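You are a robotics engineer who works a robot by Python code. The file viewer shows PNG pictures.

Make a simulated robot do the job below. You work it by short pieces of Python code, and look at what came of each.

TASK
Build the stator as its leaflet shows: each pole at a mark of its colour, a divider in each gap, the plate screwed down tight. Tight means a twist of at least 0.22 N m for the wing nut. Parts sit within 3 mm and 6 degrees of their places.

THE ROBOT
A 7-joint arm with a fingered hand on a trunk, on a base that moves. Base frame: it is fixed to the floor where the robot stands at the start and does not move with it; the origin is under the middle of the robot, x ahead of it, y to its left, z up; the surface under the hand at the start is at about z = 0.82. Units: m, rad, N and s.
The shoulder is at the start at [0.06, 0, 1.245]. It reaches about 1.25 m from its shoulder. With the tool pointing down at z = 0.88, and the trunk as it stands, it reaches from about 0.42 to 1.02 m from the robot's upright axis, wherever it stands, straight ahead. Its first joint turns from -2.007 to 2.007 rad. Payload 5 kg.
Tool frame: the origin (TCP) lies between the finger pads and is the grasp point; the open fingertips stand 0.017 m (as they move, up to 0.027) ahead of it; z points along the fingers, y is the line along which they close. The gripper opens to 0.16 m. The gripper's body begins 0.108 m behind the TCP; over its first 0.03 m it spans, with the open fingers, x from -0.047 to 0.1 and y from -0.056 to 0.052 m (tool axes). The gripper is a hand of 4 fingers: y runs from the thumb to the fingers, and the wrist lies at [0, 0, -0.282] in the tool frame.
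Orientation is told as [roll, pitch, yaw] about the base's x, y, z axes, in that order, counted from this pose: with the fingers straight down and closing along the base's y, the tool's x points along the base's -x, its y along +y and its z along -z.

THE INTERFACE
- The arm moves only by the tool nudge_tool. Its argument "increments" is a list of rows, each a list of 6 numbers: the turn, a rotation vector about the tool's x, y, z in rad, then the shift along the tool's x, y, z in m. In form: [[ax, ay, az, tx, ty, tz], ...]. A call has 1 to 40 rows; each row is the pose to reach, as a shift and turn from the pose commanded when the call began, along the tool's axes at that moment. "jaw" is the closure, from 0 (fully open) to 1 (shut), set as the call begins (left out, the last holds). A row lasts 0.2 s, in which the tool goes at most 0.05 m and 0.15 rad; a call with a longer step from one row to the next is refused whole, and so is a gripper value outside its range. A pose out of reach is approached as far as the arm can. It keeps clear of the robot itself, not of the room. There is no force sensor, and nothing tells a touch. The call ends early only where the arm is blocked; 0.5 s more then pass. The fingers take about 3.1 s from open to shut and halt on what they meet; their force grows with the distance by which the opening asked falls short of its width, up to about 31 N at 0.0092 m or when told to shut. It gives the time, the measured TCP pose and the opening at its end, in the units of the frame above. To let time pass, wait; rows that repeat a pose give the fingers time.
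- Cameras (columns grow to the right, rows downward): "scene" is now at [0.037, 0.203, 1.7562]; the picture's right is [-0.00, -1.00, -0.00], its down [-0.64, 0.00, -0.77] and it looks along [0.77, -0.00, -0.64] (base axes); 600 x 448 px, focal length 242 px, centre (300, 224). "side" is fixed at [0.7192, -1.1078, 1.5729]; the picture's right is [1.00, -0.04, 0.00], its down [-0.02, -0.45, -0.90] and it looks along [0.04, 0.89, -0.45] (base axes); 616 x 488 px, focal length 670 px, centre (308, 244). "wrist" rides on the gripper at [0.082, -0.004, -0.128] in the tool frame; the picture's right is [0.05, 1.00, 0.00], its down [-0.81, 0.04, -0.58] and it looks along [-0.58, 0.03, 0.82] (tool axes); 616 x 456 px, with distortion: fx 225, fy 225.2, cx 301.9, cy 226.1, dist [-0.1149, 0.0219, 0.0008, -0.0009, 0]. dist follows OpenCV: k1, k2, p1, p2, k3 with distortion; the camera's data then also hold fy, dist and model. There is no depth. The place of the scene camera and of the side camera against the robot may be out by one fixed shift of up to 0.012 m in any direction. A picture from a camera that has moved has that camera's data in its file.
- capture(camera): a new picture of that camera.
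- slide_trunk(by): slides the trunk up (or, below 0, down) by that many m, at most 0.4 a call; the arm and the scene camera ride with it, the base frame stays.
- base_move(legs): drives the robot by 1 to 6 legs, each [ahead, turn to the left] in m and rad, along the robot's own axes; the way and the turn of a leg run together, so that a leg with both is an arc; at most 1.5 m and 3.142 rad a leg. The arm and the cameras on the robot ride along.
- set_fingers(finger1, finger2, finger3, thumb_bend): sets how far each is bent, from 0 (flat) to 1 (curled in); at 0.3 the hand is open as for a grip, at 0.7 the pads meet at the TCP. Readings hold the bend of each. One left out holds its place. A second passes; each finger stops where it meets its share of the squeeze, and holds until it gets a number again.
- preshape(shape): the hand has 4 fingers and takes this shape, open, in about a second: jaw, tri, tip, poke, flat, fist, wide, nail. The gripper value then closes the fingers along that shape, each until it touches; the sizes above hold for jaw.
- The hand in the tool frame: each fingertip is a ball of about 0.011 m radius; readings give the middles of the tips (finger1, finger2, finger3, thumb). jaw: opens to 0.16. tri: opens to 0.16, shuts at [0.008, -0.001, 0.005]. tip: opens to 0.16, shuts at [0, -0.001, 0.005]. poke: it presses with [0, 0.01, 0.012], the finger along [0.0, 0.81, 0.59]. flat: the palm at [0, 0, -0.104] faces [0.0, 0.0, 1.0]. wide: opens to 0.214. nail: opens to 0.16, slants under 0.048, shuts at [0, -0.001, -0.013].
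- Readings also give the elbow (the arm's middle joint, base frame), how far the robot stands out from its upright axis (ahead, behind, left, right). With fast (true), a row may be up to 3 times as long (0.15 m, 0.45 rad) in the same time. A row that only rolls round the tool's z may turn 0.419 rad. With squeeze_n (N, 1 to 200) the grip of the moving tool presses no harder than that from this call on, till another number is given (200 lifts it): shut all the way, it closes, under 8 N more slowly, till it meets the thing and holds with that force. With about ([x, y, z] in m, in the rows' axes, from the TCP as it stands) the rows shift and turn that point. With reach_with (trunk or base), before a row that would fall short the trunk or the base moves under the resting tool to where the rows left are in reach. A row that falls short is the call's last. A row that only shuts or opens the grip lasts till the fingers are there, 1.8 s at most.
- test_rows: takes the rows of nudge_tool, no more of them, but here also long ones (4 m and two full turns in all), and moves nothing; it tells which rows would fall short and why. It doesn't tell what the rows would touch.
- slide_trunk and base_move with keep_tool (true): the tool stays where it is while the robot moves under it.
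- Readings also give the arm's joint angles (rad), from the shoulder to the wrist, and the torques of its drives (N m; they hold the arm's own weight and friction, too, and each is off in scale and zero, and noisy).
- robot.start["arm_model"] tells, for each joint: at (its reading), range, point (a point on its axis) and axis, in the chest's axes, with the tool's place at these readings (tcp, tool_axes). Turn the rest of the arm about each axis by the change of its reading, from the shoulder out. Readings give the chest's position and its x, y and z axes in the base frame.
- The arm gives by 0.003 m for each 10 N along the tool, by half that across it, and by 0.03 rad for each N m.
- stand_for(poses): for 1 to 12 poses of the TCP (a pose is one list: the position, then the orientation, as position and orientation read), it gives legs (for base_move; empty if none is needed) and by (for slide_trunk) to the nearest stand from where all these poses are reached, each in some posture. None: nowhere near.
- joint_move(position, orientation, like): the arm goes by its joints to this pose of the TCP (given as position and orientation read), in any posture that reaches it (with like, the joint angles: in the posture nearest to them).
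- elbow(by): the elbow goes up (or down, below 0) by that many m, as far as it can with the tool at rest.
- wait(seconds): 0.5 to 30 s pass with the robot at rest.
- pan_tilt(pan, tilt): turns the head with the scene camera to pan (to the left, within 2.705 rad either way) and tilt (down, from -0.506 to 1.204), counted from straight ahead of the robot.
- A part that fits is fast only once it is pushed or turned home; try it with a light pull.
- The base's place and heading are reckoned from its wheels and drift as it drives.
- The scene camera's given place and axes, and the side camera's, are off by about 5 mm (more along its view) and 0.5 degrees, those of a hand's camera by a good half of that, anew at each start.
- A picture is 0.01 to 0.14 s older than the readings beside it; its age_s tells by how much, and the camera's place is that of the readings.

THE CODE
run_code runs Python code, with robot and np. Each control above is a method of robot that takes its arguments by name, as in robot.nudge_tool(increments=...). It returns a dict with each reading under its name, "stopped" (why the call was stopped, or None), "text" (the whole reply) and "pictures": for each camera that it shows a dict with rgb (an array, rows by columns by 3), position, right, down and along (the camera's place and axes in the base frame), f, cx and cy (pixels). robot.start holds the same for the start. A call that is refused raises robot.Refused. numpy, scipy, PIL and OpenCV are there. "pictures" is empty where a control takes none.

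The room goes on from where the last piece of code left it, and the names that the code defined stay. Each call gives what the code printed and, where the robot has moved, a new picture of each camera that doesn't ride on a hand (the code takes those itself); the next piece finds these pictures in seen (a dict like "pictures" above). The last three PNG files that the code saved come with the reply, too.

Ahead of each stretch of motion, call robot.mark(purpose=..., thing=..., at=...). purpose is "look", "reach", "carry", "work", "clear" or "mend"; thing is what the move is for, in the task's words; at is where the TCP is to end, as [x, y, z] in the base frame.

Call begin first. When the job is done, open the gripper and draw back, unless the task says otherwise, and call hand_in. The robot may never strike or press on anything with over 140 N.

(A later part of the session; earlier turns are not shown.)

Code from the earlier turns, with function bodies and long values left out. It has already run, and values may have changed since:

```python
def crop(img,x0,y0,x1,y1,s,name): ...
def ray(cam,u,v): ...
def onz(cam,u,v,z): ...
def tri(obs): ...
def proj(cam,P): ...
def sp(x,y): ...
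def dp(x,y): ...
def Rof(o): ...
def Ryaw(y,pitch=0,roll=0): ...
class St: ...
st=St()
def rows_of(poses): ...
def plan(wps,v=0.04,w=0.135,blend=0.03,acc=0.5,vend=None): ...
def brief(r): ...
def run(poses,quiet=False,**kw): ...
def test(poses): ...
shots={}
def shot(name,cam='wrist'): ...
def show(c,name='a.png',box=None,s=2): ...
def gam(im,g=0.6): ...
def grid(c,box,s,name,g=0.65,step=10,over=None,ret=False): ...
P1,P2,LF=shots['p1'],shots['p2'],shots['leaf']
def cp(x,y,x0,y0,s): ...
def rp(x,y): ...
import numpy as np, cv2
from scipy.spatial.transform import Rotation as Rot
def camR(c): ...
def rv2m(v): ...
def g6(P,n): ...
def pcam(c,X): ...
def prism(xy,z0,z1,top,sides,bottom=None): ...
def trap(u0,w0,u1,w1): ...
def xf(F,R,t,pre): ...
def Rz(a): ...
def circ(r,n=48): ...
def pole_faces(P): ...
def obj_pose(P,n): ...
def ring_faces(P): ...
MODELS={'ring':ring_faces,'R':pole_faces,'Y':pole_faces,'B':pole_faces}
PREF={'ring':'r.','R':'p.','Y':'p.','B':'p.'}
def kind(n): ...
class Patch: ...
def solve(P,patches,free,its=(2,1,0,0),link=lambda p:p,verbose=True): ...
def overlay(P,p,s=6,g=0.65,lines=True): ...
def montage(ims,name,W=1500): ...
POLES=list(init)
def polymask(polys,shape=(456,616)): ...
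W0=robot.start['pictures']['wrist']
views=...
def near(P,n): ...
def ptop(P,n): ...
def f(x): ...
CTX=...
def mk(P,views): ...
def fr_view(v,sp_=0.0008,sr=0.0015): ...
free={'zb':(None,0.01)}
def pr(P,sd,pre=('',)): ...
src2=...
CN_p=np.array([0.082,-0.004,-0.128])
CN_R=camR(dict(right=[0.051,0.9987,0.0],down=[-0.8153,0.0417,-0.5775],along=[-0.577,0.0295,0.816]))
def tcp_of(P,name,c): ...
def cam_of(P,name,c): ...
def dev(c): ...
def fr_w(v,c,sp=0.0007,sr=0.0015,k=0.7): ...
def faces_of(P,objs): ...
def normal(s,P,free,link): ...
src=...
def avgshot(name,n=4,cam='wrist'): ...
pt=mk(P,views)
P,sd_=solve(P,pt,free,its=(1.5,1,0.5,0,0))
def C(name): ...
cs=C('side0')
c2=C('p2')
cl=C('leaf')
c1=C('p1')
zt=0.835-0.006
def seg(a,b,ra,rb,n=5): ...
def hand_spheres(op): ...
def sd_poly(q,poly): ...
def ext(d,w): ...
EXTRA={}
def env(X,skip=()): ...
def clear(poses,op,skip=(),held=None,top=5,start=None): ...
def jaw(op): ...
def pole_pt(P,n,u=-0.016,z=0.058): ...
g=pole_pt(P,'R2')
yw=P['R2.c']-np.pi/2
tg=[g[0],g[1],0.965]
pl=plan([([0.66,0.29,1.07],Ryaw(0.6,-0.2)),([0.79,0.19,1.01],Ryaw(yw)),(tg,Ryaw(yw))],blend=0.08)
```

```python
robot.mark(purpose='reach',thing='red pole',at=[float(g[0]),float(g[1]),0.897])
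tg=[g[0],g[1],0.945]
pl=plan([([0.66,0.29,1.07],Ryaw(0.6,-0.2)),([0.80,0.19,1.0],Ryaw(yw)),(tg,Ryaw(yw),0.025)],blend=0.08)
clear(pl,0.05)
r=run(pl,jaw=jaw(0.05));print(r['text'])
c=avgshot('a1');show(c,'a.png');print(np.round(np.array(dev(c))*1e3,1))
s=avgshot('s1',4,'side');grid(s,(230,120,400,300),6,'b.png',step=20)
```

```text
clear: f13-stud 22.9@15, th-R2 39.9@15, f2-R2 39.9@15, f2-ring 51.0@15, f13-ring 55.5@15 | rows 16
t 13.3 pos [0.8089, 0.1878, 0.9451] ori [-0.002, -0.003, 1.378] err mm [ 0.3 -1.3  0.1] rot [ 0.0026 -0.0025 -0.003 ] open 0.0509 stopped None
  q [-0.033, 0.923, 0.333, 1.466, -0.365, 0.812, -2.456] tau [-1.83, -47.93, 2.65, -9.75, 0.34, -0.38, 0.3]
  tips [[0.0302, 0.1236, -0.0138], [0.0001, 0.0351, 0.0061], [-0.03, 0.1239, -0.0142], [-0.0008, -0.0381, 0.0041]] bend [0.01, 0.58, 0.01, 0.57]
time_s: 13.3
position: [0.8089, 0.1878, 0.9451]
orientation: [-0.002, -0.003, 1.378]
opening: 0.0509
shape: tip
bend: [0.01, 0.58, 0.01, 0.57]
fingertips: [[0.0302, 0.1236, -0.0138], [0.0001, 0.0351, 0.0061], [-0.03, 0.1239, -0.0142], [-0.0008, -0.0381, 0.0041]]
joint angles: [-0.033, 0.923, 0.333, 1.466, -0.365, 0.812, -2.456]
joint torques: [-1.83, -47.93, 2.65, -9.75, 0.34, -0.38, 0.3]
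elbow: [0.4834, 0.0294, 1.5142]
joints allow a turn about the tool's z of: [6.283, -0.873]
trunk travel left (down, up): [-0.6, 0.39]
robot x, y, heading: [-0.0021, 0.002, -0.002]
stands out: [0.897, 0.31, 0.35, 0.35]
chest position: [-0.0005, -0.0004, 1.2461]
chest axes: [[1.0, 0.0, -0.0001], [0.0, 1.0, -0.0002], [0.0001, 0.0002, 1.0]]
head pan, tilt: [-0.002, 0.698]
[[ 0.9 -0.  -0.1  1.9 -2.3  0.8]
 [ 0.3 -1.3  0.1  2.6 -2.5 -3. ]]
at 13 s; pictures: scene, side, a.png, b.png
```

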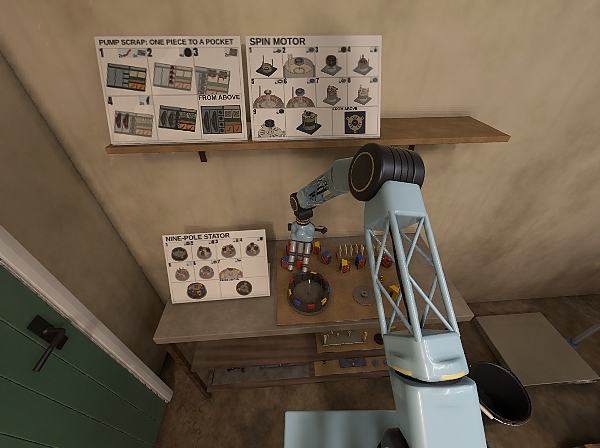

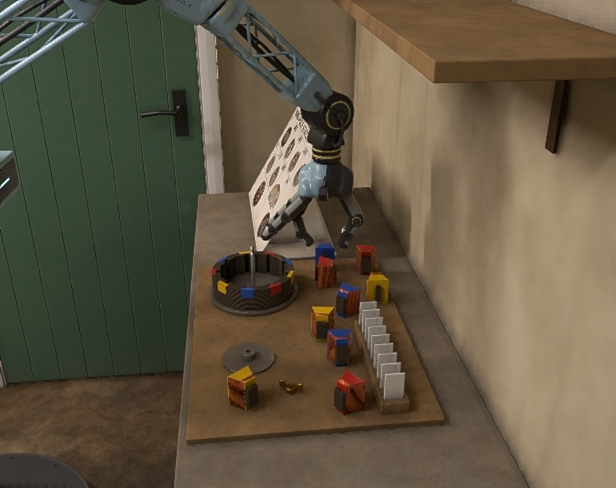

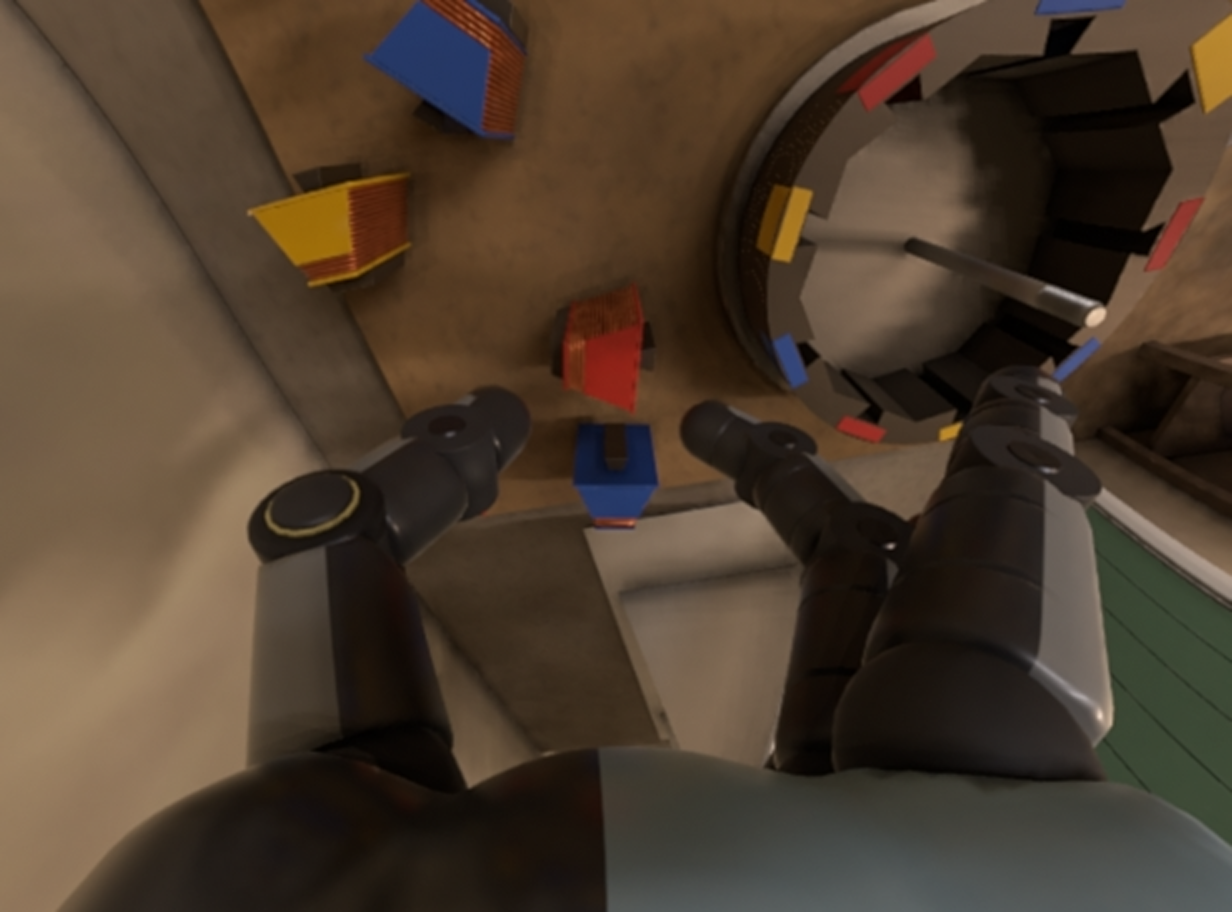

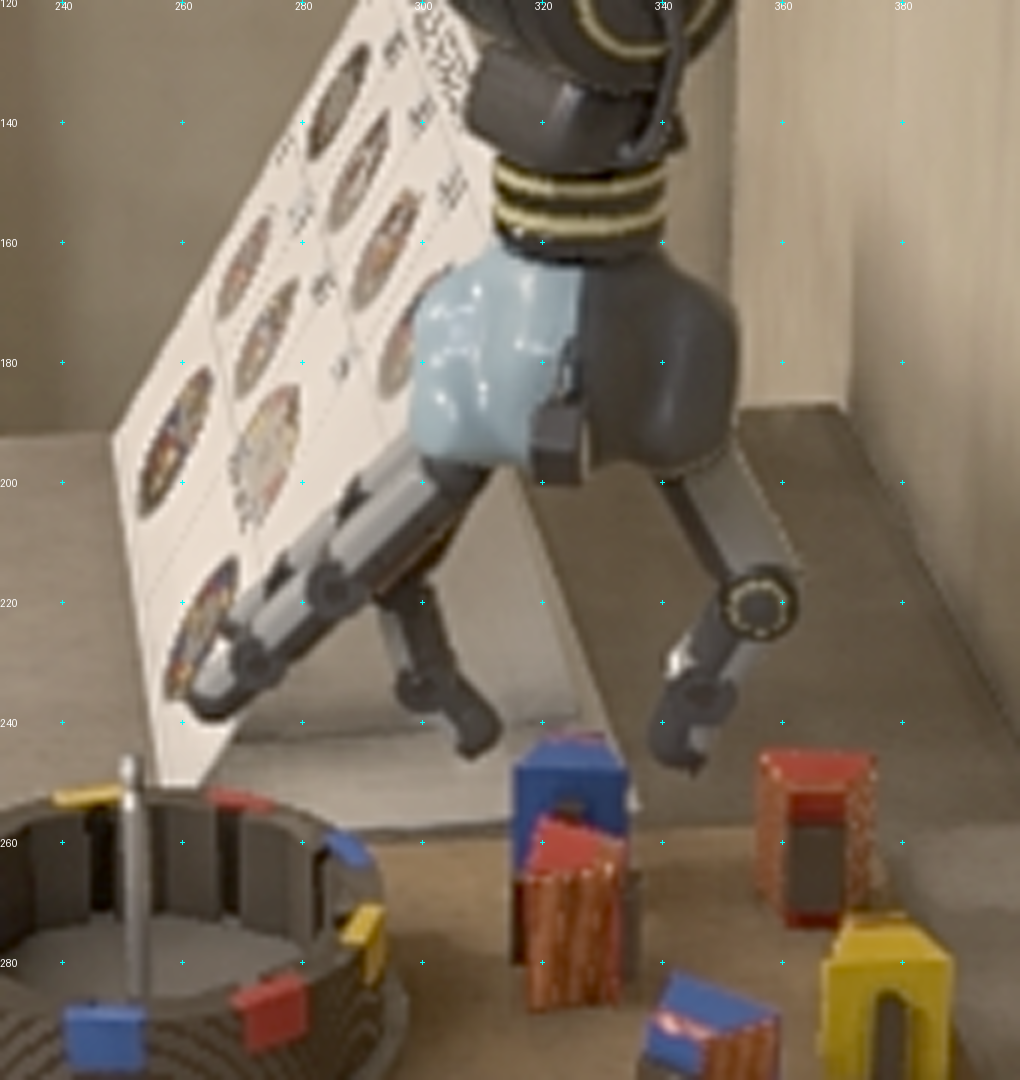

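```python
A1=shots['a1']
def closedmask(op=0.05):
    d=(0.05-op)/2*225/0.157
    return polymask([[(120,400),(120,255),(140,233),(175,228),(200,205),(240+d,190),(262+d,198),(268+d,215),(252+d,240),(250+d,258),(208+d/2,285),(232,400)],
                 [(380,400),(398,285),(365-d,250),(338-d,222),(340-d,203),(355-d,197),(405-d/2,210),(455,255),(476,238),(487,200),(505,179),(532,184),(545,205),(556,245),(565,400)],[(0,456),(120,370),(560,370),(616,440),(616,456)]])
views['a1']=(A1,closedmask(),['R2','B1','Y1','B2','ring'])
f_=fr_w('a1',A1);free.update(f_);P.update({k:a[0] for k,a in f_.items()})
pt=mk(P,views)
pa=[p for p in pt if p.name=='a1']
P,_=solve(P,pa,{k:(0,0.005 if k[-1] in 'xyz' else 0.01) for k in f_},its=(3,2,1))
pt=mk(P,views);P,sd_=solve(P,pt,free,its=(0.5,0,0))
pr(P,sd_)
cs=C('side0');ptc,Rtc=tcp_of(P,'a1',A1)
def toolyz(c,u,v,x=0):
    o,d=ray(c,u,v);o=Rtc.T@(o-ptc);d=Rtc.T@d;return (o+d*(x-o[0])/d[0])[1:]
for n,v,x in [('th tip',(680,742),0),('th nail',(695,772),0),('th dip',(706,695),0.012),('th pip',(760,604),0.014),('th base',(700,470),0),('f tip',(475,728),0),('f nail',(470,758),0),('f dip',(420,690),0.012),('f pip',(405,598),0.012),('f1 dip',(252,662),0.042),('f1 pip',(330,585),0.042)]:
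    print(n,toolyz(cs,*cp(*v,230,120,6),x))
ca=C('a1')
for n,v,x in [('th tip',(496,421),0),('th dip',(448,427),0.012),('th pip',(313,505),0.016),('f tip',(711,432),0),('f dip',(784,438),0.012),('f pip',(880,530),0.012)]:
    print(n,toolyz(ca,*cp(*v,0,0,2),x))
def ballpts(c,cen,r):
    o=c['position'];e=cen-o;d=np.linalg.norm(e);e/=d;a=np.cross(e,[0.3,0.2,1]);a/=np.linalg.norm(a);b=np.cross(e,a);t=np.linspace(0,2*np.pi,40)
    return cen-e*r*r/d+r*np.sqrt(1-r*r/d/d)*(np.cos(t)[:,None]*a+np.sin(t)[:,None]*b)
grid(ca,(200,130,410,275),7,'a.png',g=0.5,step=0,over=[ballpts(ca,ptc+Rtc@np.array(t),0.011) for t in A1['rd']['fingertips']])
montage([overlay(P,p,4) for p in pt if p.name=='a1'],'b.png')
```

```text
ex 3 res 1.64 maxstep v_a1.y 0.00167
ex 2 res 1.59 maxstep v_a1.a 0.0011
ex 1 res 2.09 maxstep v_a1.a 0.00048
ex 0.5 res 3.16 maxstep B1.c 0.00547
ex 0 res 3.69 maxstep B1.c 0.00298
ex 0 res 3.68 maxstep B3.c 0.00446
zb 835.33(1.55)  R2.x 794.71(0.59)  R2.y 191.49(0.67)  R2.c 2950.26(3.85)  B1.x 812.07(0.61)  B1.y 254.13(0.68)  B1.c -1722.20(5.00)  R1.x 906.28(0.69)  R1.y 262.69(0.77)  R1.c 1466.33(9.83)  Y1.x 912.47(0.59)  Y1.y 101.71(0.75)  Y1.c -1558.66(2.93)  B2.x 854.63(0.59)  B2.y 81.81(0.71)  B2.c 839.00(3.27)  Y2.x 791.35(0.63)  Y2.y 2.52(0.68)  Y2.c 1453.77(6.49)  B3.x 816.50(0.66)  B3.y -76.67(0.69)  B3.c 1632.35(5.40)  R3.x 831.63(0.77)  R3.y -213.90(0.72)  R3.c 661.37(5.21)  Y3.x 637.38(0.73)  Y3.y -192.26(0.63)  Y3.c 2274.59(3.11)  ring.x 651.49(0.58)  ring.y 162.47(0.62)  ring.c 3210.61(1.43)  p.H 58.37(0.07)  p.L 32.23(0.05)  p.Wb 44.45(0.09)  p.Wf 21.69(0.09)  p.ec 1.20(0.06)  p.cap 23.32(0.06)  p.s 6.63(0.11)  p.Ws 19.00(0.28)  p.Ws2 22.24(0.19)  p.z0 9.89(0.24)  p.z1 46.79(0.18)  p.k 8.01(0.09)  p.k1 8.38(0.35)  p.k2 11.58(0.21)  p.kz0 10.63(0.34)  p.kz1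 46.21(0.19)  r.ap 70.06(0.03)  r.Ro 87.96(0.03)  r.h 56.39(0.03)  r.hf 7.68(0.07)  r.s1 8.97(0.05)  r.s2 13.39(0.05)  r.sd 8.19(0.03)  r.m0 79.37(0.03)  r.m1 86.83(0.04)  r.mw 25.46(0.04)  r.mh 17.49(0.09)  r.Rb 97.02(0.06)  r.rs 3.96(0.03)  r.hs 114.87(0.11)  he.x 1.24(0.64)  he.y -0.31(0.63)  he.z 0.51(1.53)  he.a 0.58(0.73)  he.b -5.92(0.76)  he.c -2.74(1.50)  v_p1.x 2.84(0.43)  v_p1.y 1.23(0.37)  v_p1.z -0.51(0.36)  v_p1.a -0.65(0.79)  v_p1.b 0.94(0.85)  v_p1.c -1.10(0.73)  v_p2.x 0.58(0.52)  v_p2.y -1.20(0.37)  v_p2.z -0.13(0.36)  v_p2.a 0.44(0.77)  v_p2.b -0.98(0.82)  v_p2.c -0.25(0.72)  v_leaf.x -0.02(0.65)  v_leaf.y -0.15(0.46)  v_leaf.z -0.45(0.54)  v_leaf.a 3.19(1.13)  v_leaf.b -1.74(1.05)  v_leaf.c -0.95(0.90)  v_w0.x -0.04(0.57)  v_w0.y 0.62(0.44)  v_w0.z -0.61(0.51)  v_w0.a 1.15(0.93)  v_w0.b -0.31(1.11)  v_w0.c -0.18(0.81)  v_side0.x -3.11(1.98)  v_side0.y 7.33(0.94)  v_side0.z 3.88(1.86)  v_side0.a 1.74(0.60)  v_side0.b 1.25(0.72)  v_side0.c -1.31(1.46)  r.m2 88.17(0.04)  v_a1.x 0.33(0.66)  v_a1.y -0.32(0.66)  v_a1.z 0.19(0.36)  v_a1.a 0.55(0.79)  v_a1.b -2.94(0.75)  v_a1.c -0.45(0.73)
th tip [-0.0377  0.0054]
th nail [-0.0433  0.017 ]
th dip [-0.0476 -0.0196]
th pip [-0.0657 -0.0567]
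th base [-0.0426 -0.0997]
f tip [0.0363 0.0048]
f nail [0.0381 0.017 ]
f dip [ 0.0542 -0.0148]
f pip [ 0.0592 -0.0503]
f1 dip [ 0.1084 -0.0363]
f1 pip [ 0.0802 -0.0674]
th tip [-0.0375  0.0048]
th dip [-0.0459 -0.0186]
th pip [-0.0646 -0.058 ]
f tip [0.0375 0.0041]
f dip [ 0.054  -0.0161]
f pip [ 0.0657 -0.0546]
at 13 s; pictures: a.png, b.png
```

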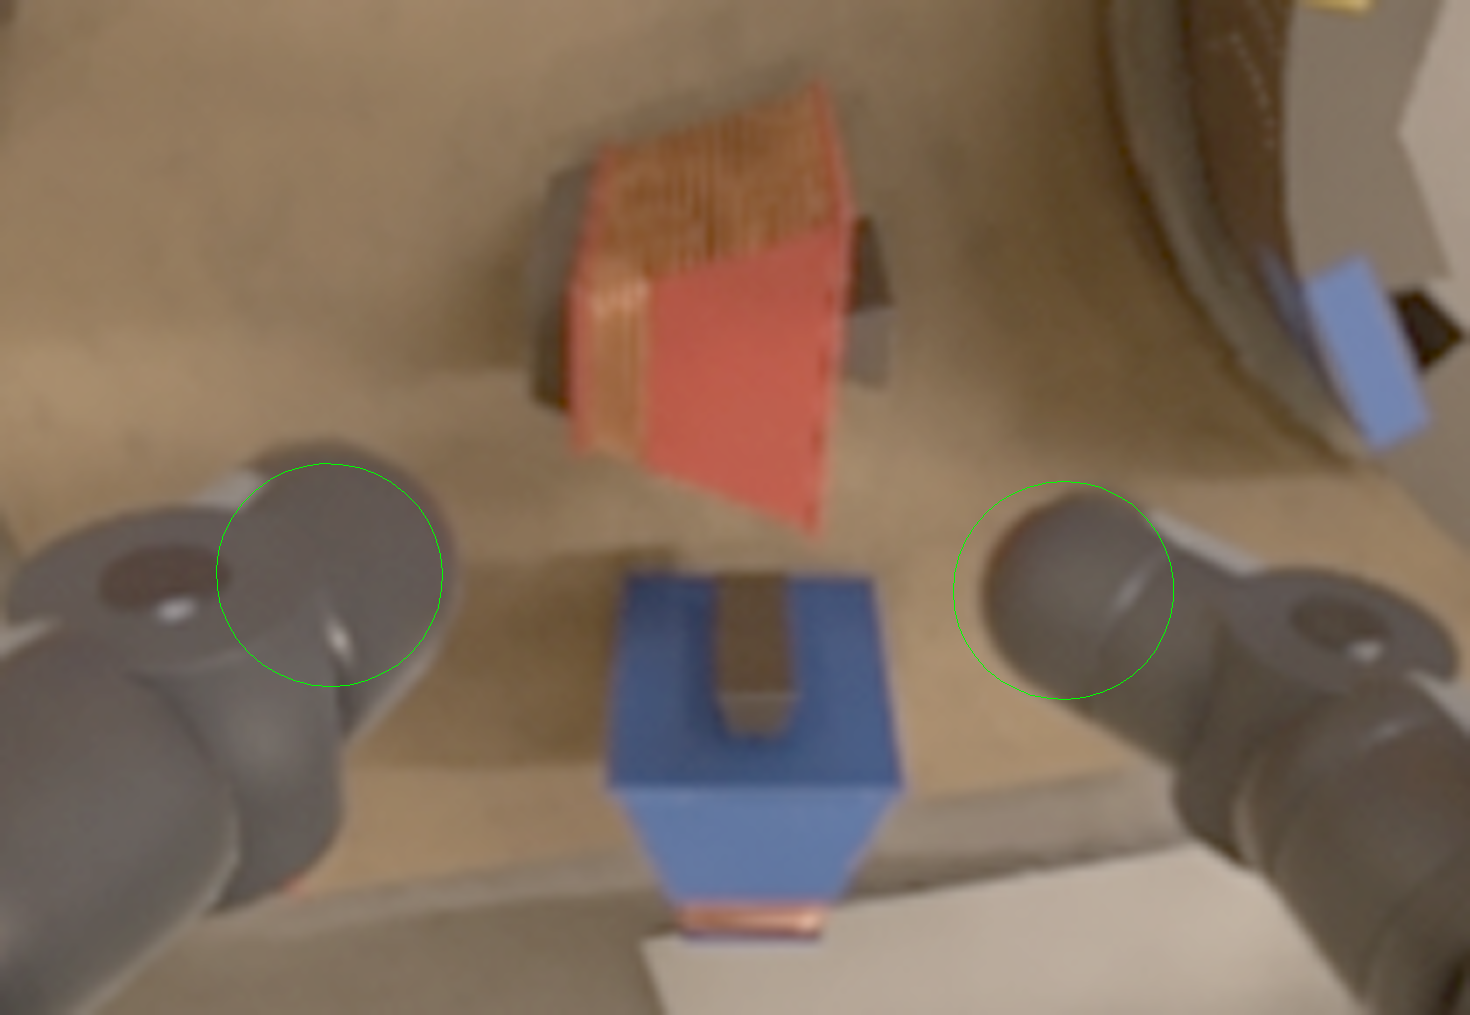

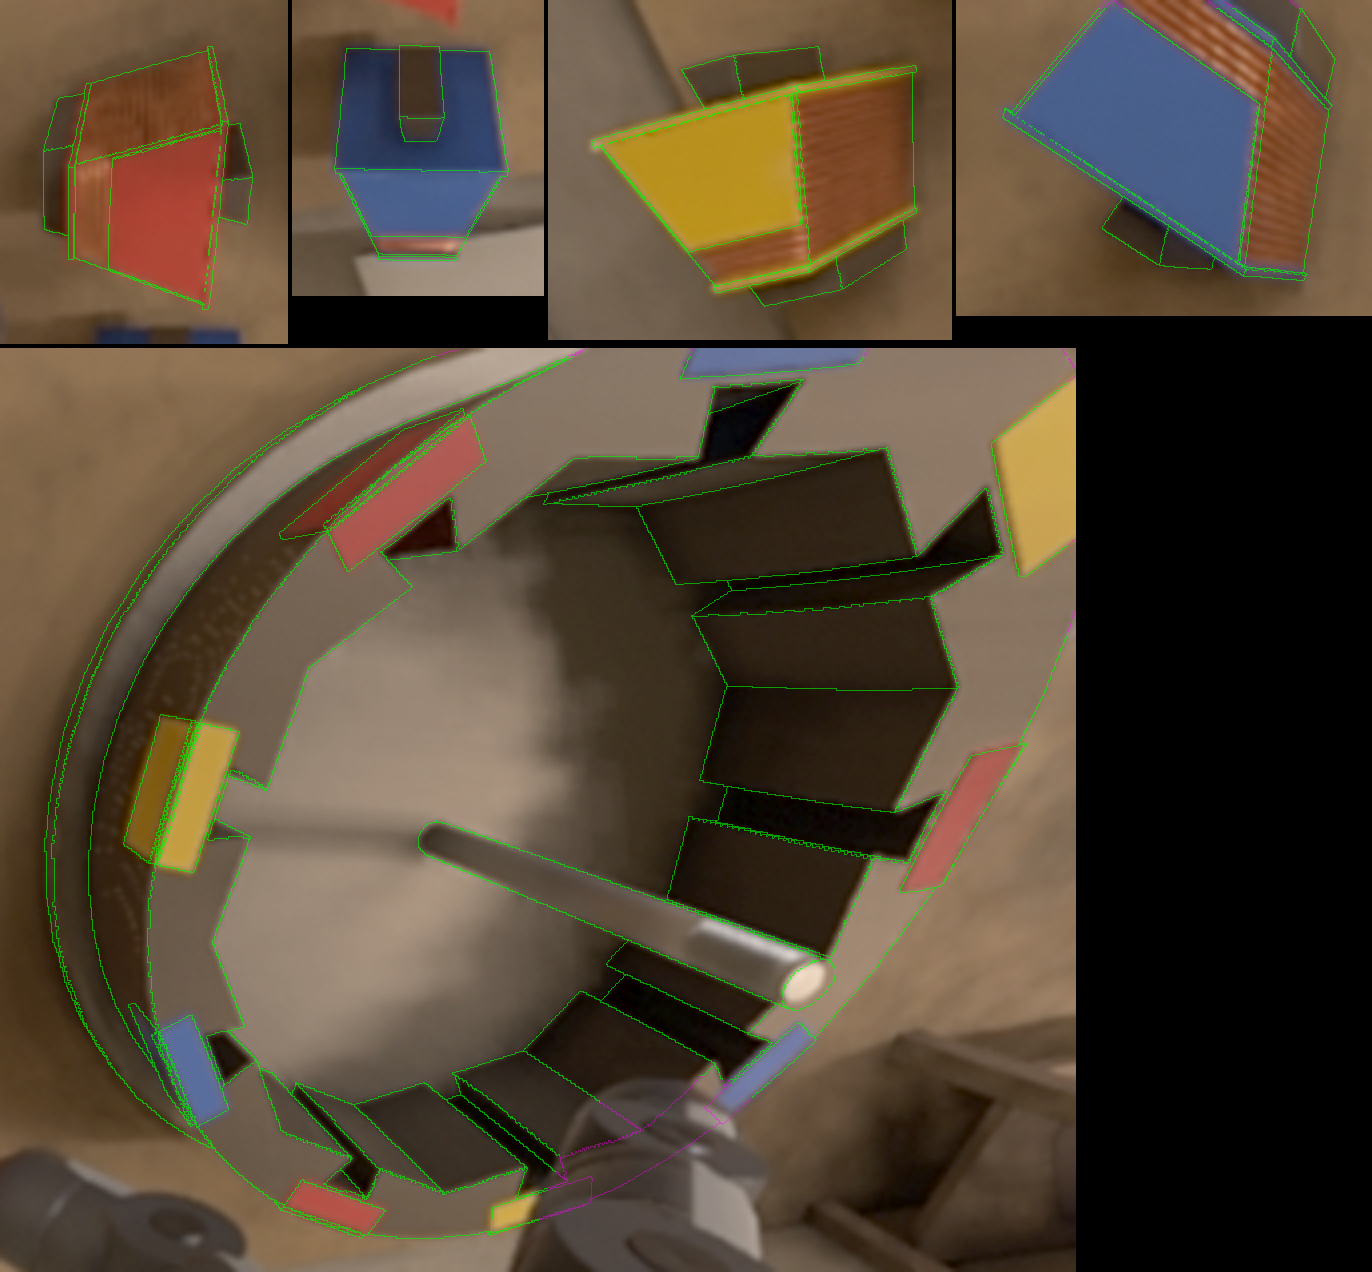

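```python
def hand_spheres(op):
    S={};d=0.051-op
    tip=(0,-(op/2+0.0125),0.004);dip=(0,-0.047+d*0.42,-0.019);pip=(0,-0.065+d*0.2,-0.057);kn=(0,-0.036,-0.11)
    S['th']=seg(tip,dip,0.012,0.0125)+seg(dip,pip,0.0125,0.016)+seg(pip,kn,0.016,0.016)
    tip=(0,op/2+0.010,0.006);dip=(0,0.054-d*0.4,-0.0155);pip=(0,0.064-d*0.2,-0.053);kn=(0,0.04,-0.11)
    S['f2']=seg(tip,dip,0.0105,0.0115)+seg(dip,pip,0.0115,0.013)+seg(pip,kn,0.013,0.014)
    S['f13']=seg((0.03,0.124,-0.014),(0.03,0.04,-0.11),0.011,0.015,10)+seg((-0.03,0.124,-0.014),(-0.03,0.04,-0.11),0.011,0.015,10)
    S['body']=[(0,0,-0.15,0.065),(0,0,-0.21,0.05),(0,0,-0.282,0.065)]
    S['cam']=[(0.087,0,-0.135,0.022)]
    return {k:np.array(v) for k,v in S.items()}
UG=-0.0187
def grasp_pose(n,yw,depth=0.005):
    R=Ryaw(yw);g=pole_pt(P,n,UG,P['p.H']-depth);return g-R@np.array([0,-0.0005,0.005]),R
yw=P['R2.c']-np.pi;g,Rg=grasp_pose('R2',yw);print(g,np.degrees(yw))
pl=plan([(g+[0,0,0.028],Rg),(g,Rg,0.015)],blend=0.02,w=0.14)
clear(pl,0.05)
robot.mark(purpose='reach',thing='red pole',at=[float(a) for a in g])
r=run(pl)
c=avgshot('g1');show(c,'a.png');print(np.round(np.array(dev(c))*1e3,1))
```

```text
[0.8132 0.1884 0.8937] -10.96257142008646
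clear: f2-B1 7.8@14, th-R2 8.0@14, f2-R2 8.1@14, f13-B1 20.2@14, f13-stud 22.4@0 | rows 15
t 16.7 pos [0.8151, 0.1883, 0.8926] ori [0.002, 0.001, -0.192] err mm [ 1.9 -0.1 -1.1] rot [ 0.0022  0.0006 -0.0007] open 0.0509 stopped None
  q [-0.264, 0.976, -0.031, 1.433, 0.04, 0.733, -1.162] tau [-1.69, -49.24, -1.97, -9.52, 0.33, -0.47, 0.15]
  tips [[0.0302, 0.1236, -0.0138], [0.0001, 0.0351, 0.0061], [-0.03, 0.1239, -0.0142], [-0.0008, -0.0381, 0.0041]] bend [0.01, 0.58, 0.01, 0.57]
[[ 1.3  1.  -1.2  1.7  1.   1.1]
 [ 1.9 -0.1 -1.1  2.2  0.6 -0.7]]
at 17 s; pictures: scene, side, a.png
```

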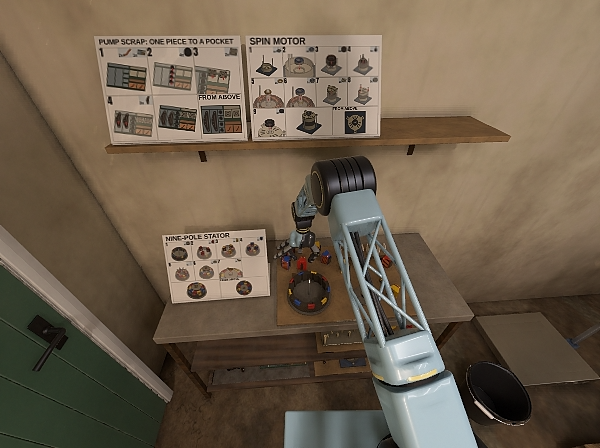

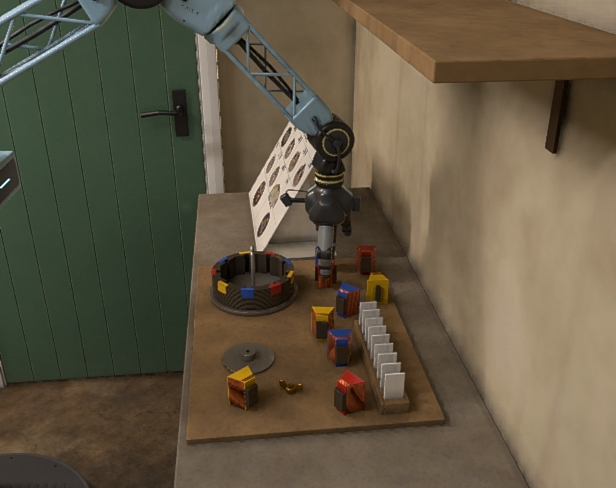

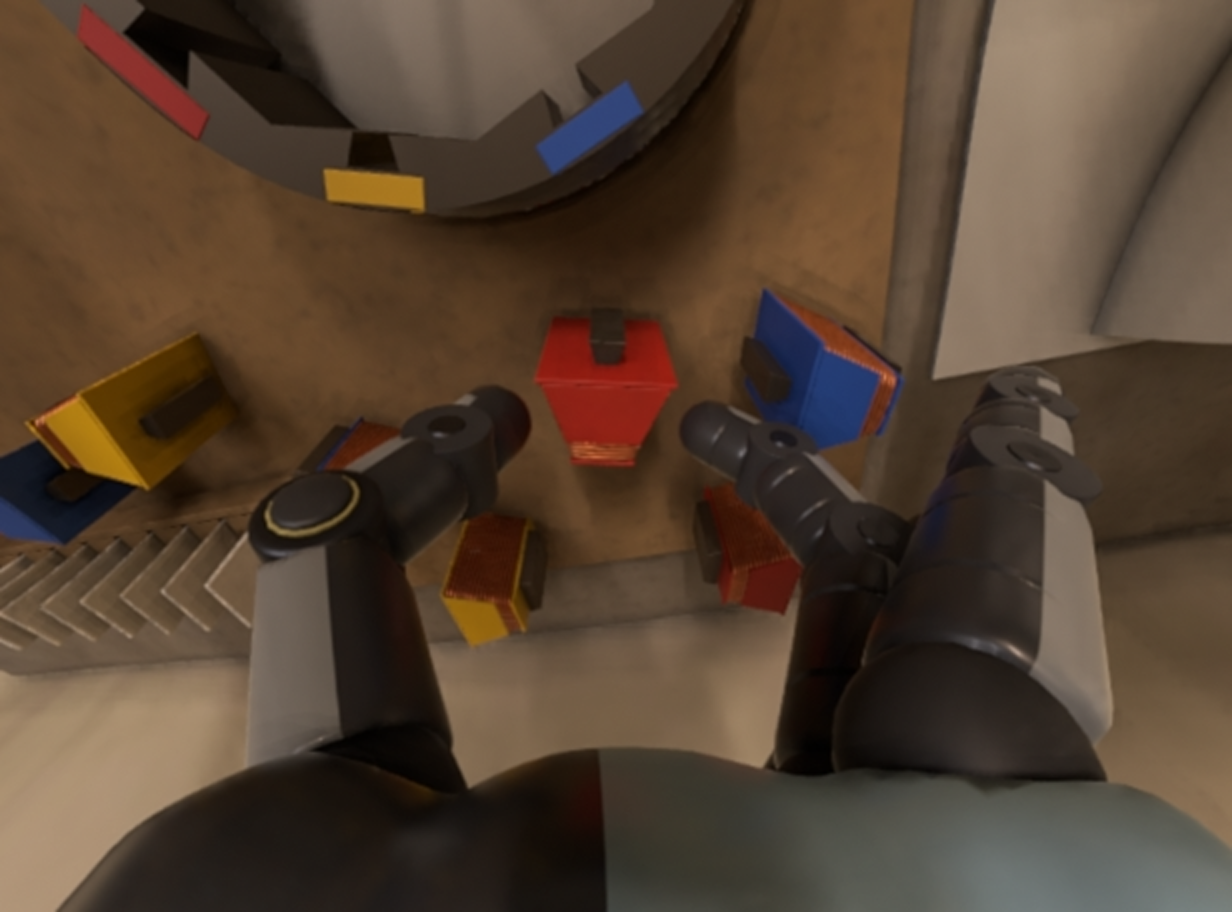

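```python
def fitview(name,objs,mask,ctx={},its=(2,1,0,0),extra={},add=True,show_=None):
    global P
    c=shots[name];f_=fr_w(name,c);P.update({k:a[0] for k,a in f_.items()})
    f2={k:(a[0],a[1]*2) for k,a in f_.items()};f2.update(extra)
    ps=[Patch(P,name,c,[o],ctx=ctx.get(o,[]),mask=mask,ss=3 if o=='ring' else 5,gs=16 if o=='ring' else 10) for o in objs]
    P,sd=solve(P,ps,f2,its=its,verbose=False);pr(P,sd);print('res',[round(p.sc,1) for p in ps if hasattr(p,'sc')])
    if add: views[name]=(c,mask,objs);free.update(f_);CTX.update({(name,o):v for o,v in ctx.items()})
    if show_: montage([overlay(P,p,3 if p.objs==['ring'] else 5) for p in ps if p.ok],show_)
    return ps
def intool(name,n,pt_=(0,0,0)):
    p,R=tcp_of(P,name,shots[name]);Ro,t=obj_pose(P,n);return R.T@(Ro@np.array(pt_)+t-p),R.T@Ro
ps=fitview('g1',['R2','B1','Y1','R1','Y2','ring'],closedmask(),show_='a.png')
print(intool('g1','R2',(UG,0,P['p.H'])))
```

```text
v_g1.x 1.45(0.01)  v_g1.y -0.50(0.02)  v_g1.z -1.31(0.04)  v_g1.a 6.01(0.24)  v_g1.b 3.27(0.33)  v_g1.c -0.47(0.14)
res [np.float64(2.9), np.float64(3.1), np.float64(3.0), np.float64(2.2), np.float64(3.2), np.float64(2.6)]
(array([ 0.0015, -0.0003, -0.0013]), array([[ 1.    , -0.0005,  0.0044],
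       [-0.0005, -1.    ,  0.0053],
       [ 0.0044, -0.0053, -1.    ]]))
at 17 s; pictures: a.png
```

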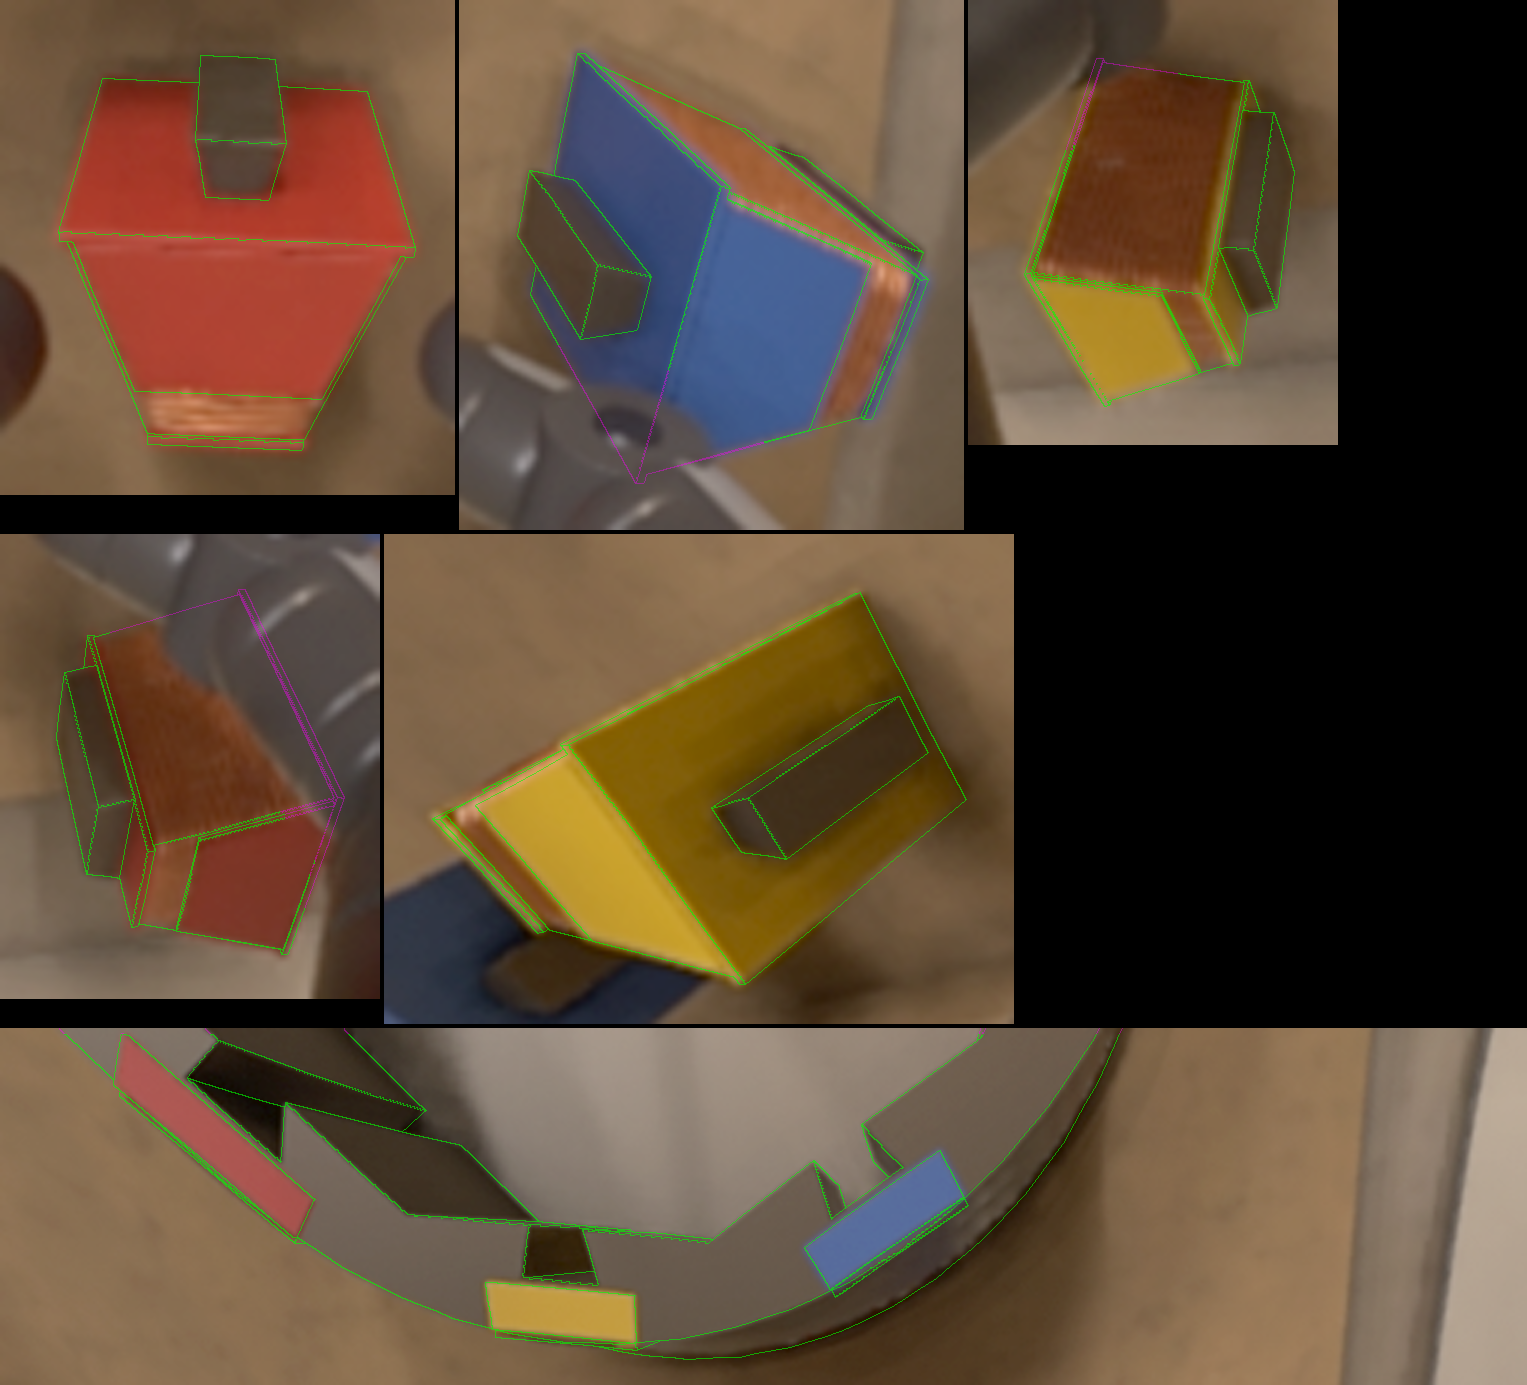

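```python
def here(n=1): return [(st.p.copy(),st.R.copy())]*n
r=run(here(),jaw=1.0,squeeze_n=15)
c=avgshot('g1c');grid(c,(200,120,410,275),6,'a.png',step=0,over=[pole_pt(P,'R2',0,0.058)[None]][:0])
```

```text
t 18.9 pos [0.8154, 0.1902, 0.8926] ori [0.002, -0.001, -0.19] err mm [ 2.2  1.8 -1.1] rot [ 0.0018 -0.0014  0.0013] open 0.0282 stopped None
  q [-0.265, 0.976, -0.03, 1.433, 0.042, 0.733, -1.162] tau [-1.08, -50.8, -2.23, -9.72, 0.37, -0.32, 0.37]
  tips [[0.0301, 0.1028, 0.0005], [0.0001, 0.0238, 0.0058], [-0.0303, 0.1015, 0.002], [0.001, -0.0276, 0.0041]] bend [0.2, 0.63, 0.21, 0.63]
at 19 s; pictures: scene, side, a.png
```

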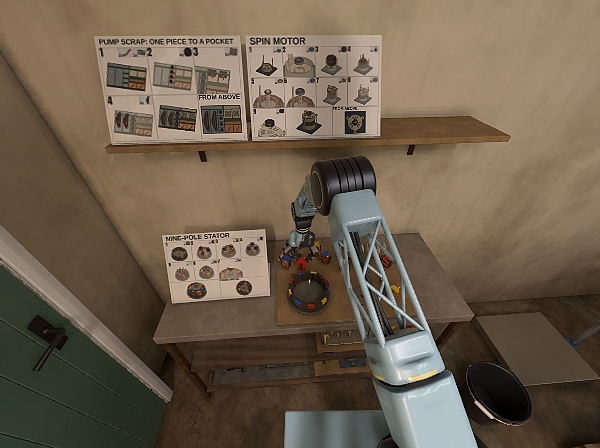

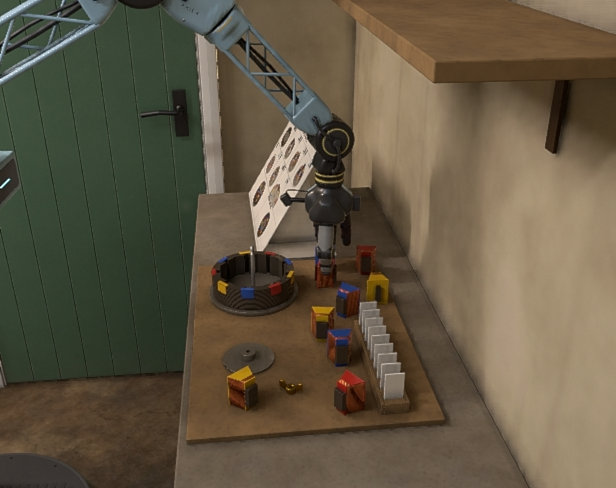

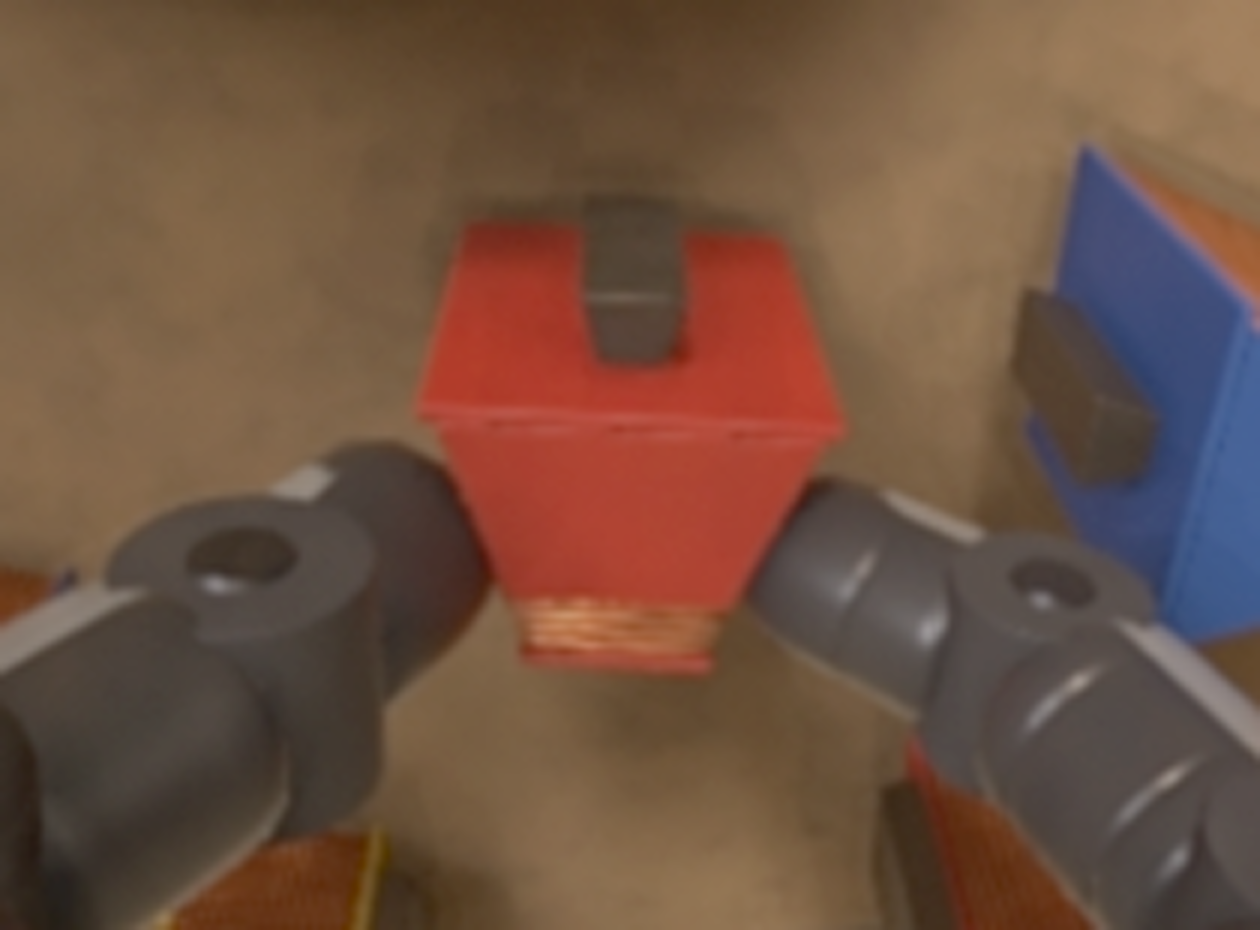

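```python
print(r['text'])
t=robot.test_rows(increments=[[0,0,0,0,0,0]]);print(t['text'])
c=avgshot('g1d');show(c,'a.png')
s=avgshot('s2',4,'side');grid(s,(280,180,400,300),8,'b.png',step=20)
def gripmask():
    return polymask([[(120,400),(120,255),(140,233),(200,220),(222,200),(250,193),(268,190),(280,200),(285,220),(267,240),(267,258),(225,285),(232,400)],
                 [(380,400),(385,285),(350,245),(323,226),(322,212),(335,197),(352,198),(393,212),(400,225),(430,235),(445,180),(490,165),(532,184),(556,245),(565,400)],[(0,456),(120,370),(560,370),(616,440),(616,456)]])
Pk=dict(P)
ex={k:(None,0.003 if k[-1]!='c' else 0.1) for k in ('B1.x','B1.y','B1.c','R2.x','R2.y','R2.z','R2.a','R2.b','R2.c')}
for k in ('R2.a','R2.b'): ex[k]=(None,0.1)
ps=fitview('g1d',['R2','B1','Y1','Y2','ring'],gripmask(),extra=ex,add=False,show_='c.png')
print({k:round((P[k]-Pk.get(k,0))*1e3,2) for k in ex})
print(intool('g1d','R2',(UG,0,P['p.H'])))
```

```text
time_s: 18.9
position: [0.8154, 0.1902, 0.8926]
orientation: [0.002, -0.001, -0.19]
opening: 0.0282
shape: tip
bend: [0.2, 0.63, 0.21, 0.63]
fingertips: [[0.0301, 0.1028, 0.0005], [0.0001, 0.0238, 0.0058], [-0.0303, 0.1015, 0.002], [0.001, -0.0276, 0.0041]]
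joint angles: [-0.265, 0.976, -0.03, 1.433, 0.042, 0.733, -1.162]
joint torques: [-1.08, -50.8, -2.23, -9.72, 0.37, -0.32, 0.37]
elbow: [0.4844, 0.1149, 1.488]
joints allow a turn about the tool's z of: [4.887, -2.443]
trunk travel left (down, up): [-0.6, 0.39]
robot x, y, heading: [-0.0021, 0.002, -0.002]
stands out: [0.877, 0.31, 0.35, 0.35]
chest position: [-0.0002, -0.0005, 1.245]
chest axes: [[1.0, 0.0001, -0.0002], [-0.0001, 1.0, -0.0003], [0.0002, 0.0003, 1.0]]
head pan, tilt: [-0.002, 0.7]
every row is in reach
fingertips at the last pose, as now bent (base frame): [[0.805, 0.296, 0.892], [0.819, 0.212, 0.887], [0.863, 0.282, 0.891], [0.809, 0.162, 0.889]]
v_g1d.x 1.67(0.02)  v_g1d.y 0.74(0.03)  v_g1d.z -0.93(0.07)  v_g1d.a 7.44(0.36)  v_g1d.b 1.45(0.40)  v_g1d.c 1.37(0.18)  B1.x 811.99(0.08)  B1.y 254.03(0.08)  B1.c -1726.59(2.26)  R2.x 796.98(0.31)  R2.y 193.42(0.26)  R2.z -0.69(0.43)  R2.a -8.53(5.94)  R2.b -52.84(5.95)  R2.c 2934.88(5.52)
res [np.float64(3.2), np.float64(3.0), np.float64(2.8), np.float64(3.0), np.float64(2.5)]
{'B1.x': np.float64(-0.08), 'B1.y': np.float64(-0.09), 'B1.c': np.float64(-4.39), 'R2.x': np.float64(2.27), 'R2.y': np.float64(1.93), 'R2.z': np.float64(-0.69), 'R2.a': np.float64(-8.53), 'R2.b': np.float64(-52.84), 'R2.c': np.float64(-15.38)}
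(array([ 0.0028,  0.0004, -0.0012]), array([[ 0.9983,  0.0167,  0.0563],
       [ 0.0164, -0.9999,  0.0054],
       [ 0.0564, -0.0045, -0.9984]]))
at 19 s; pictures: scene, side, a.png, b.png, c.png
```

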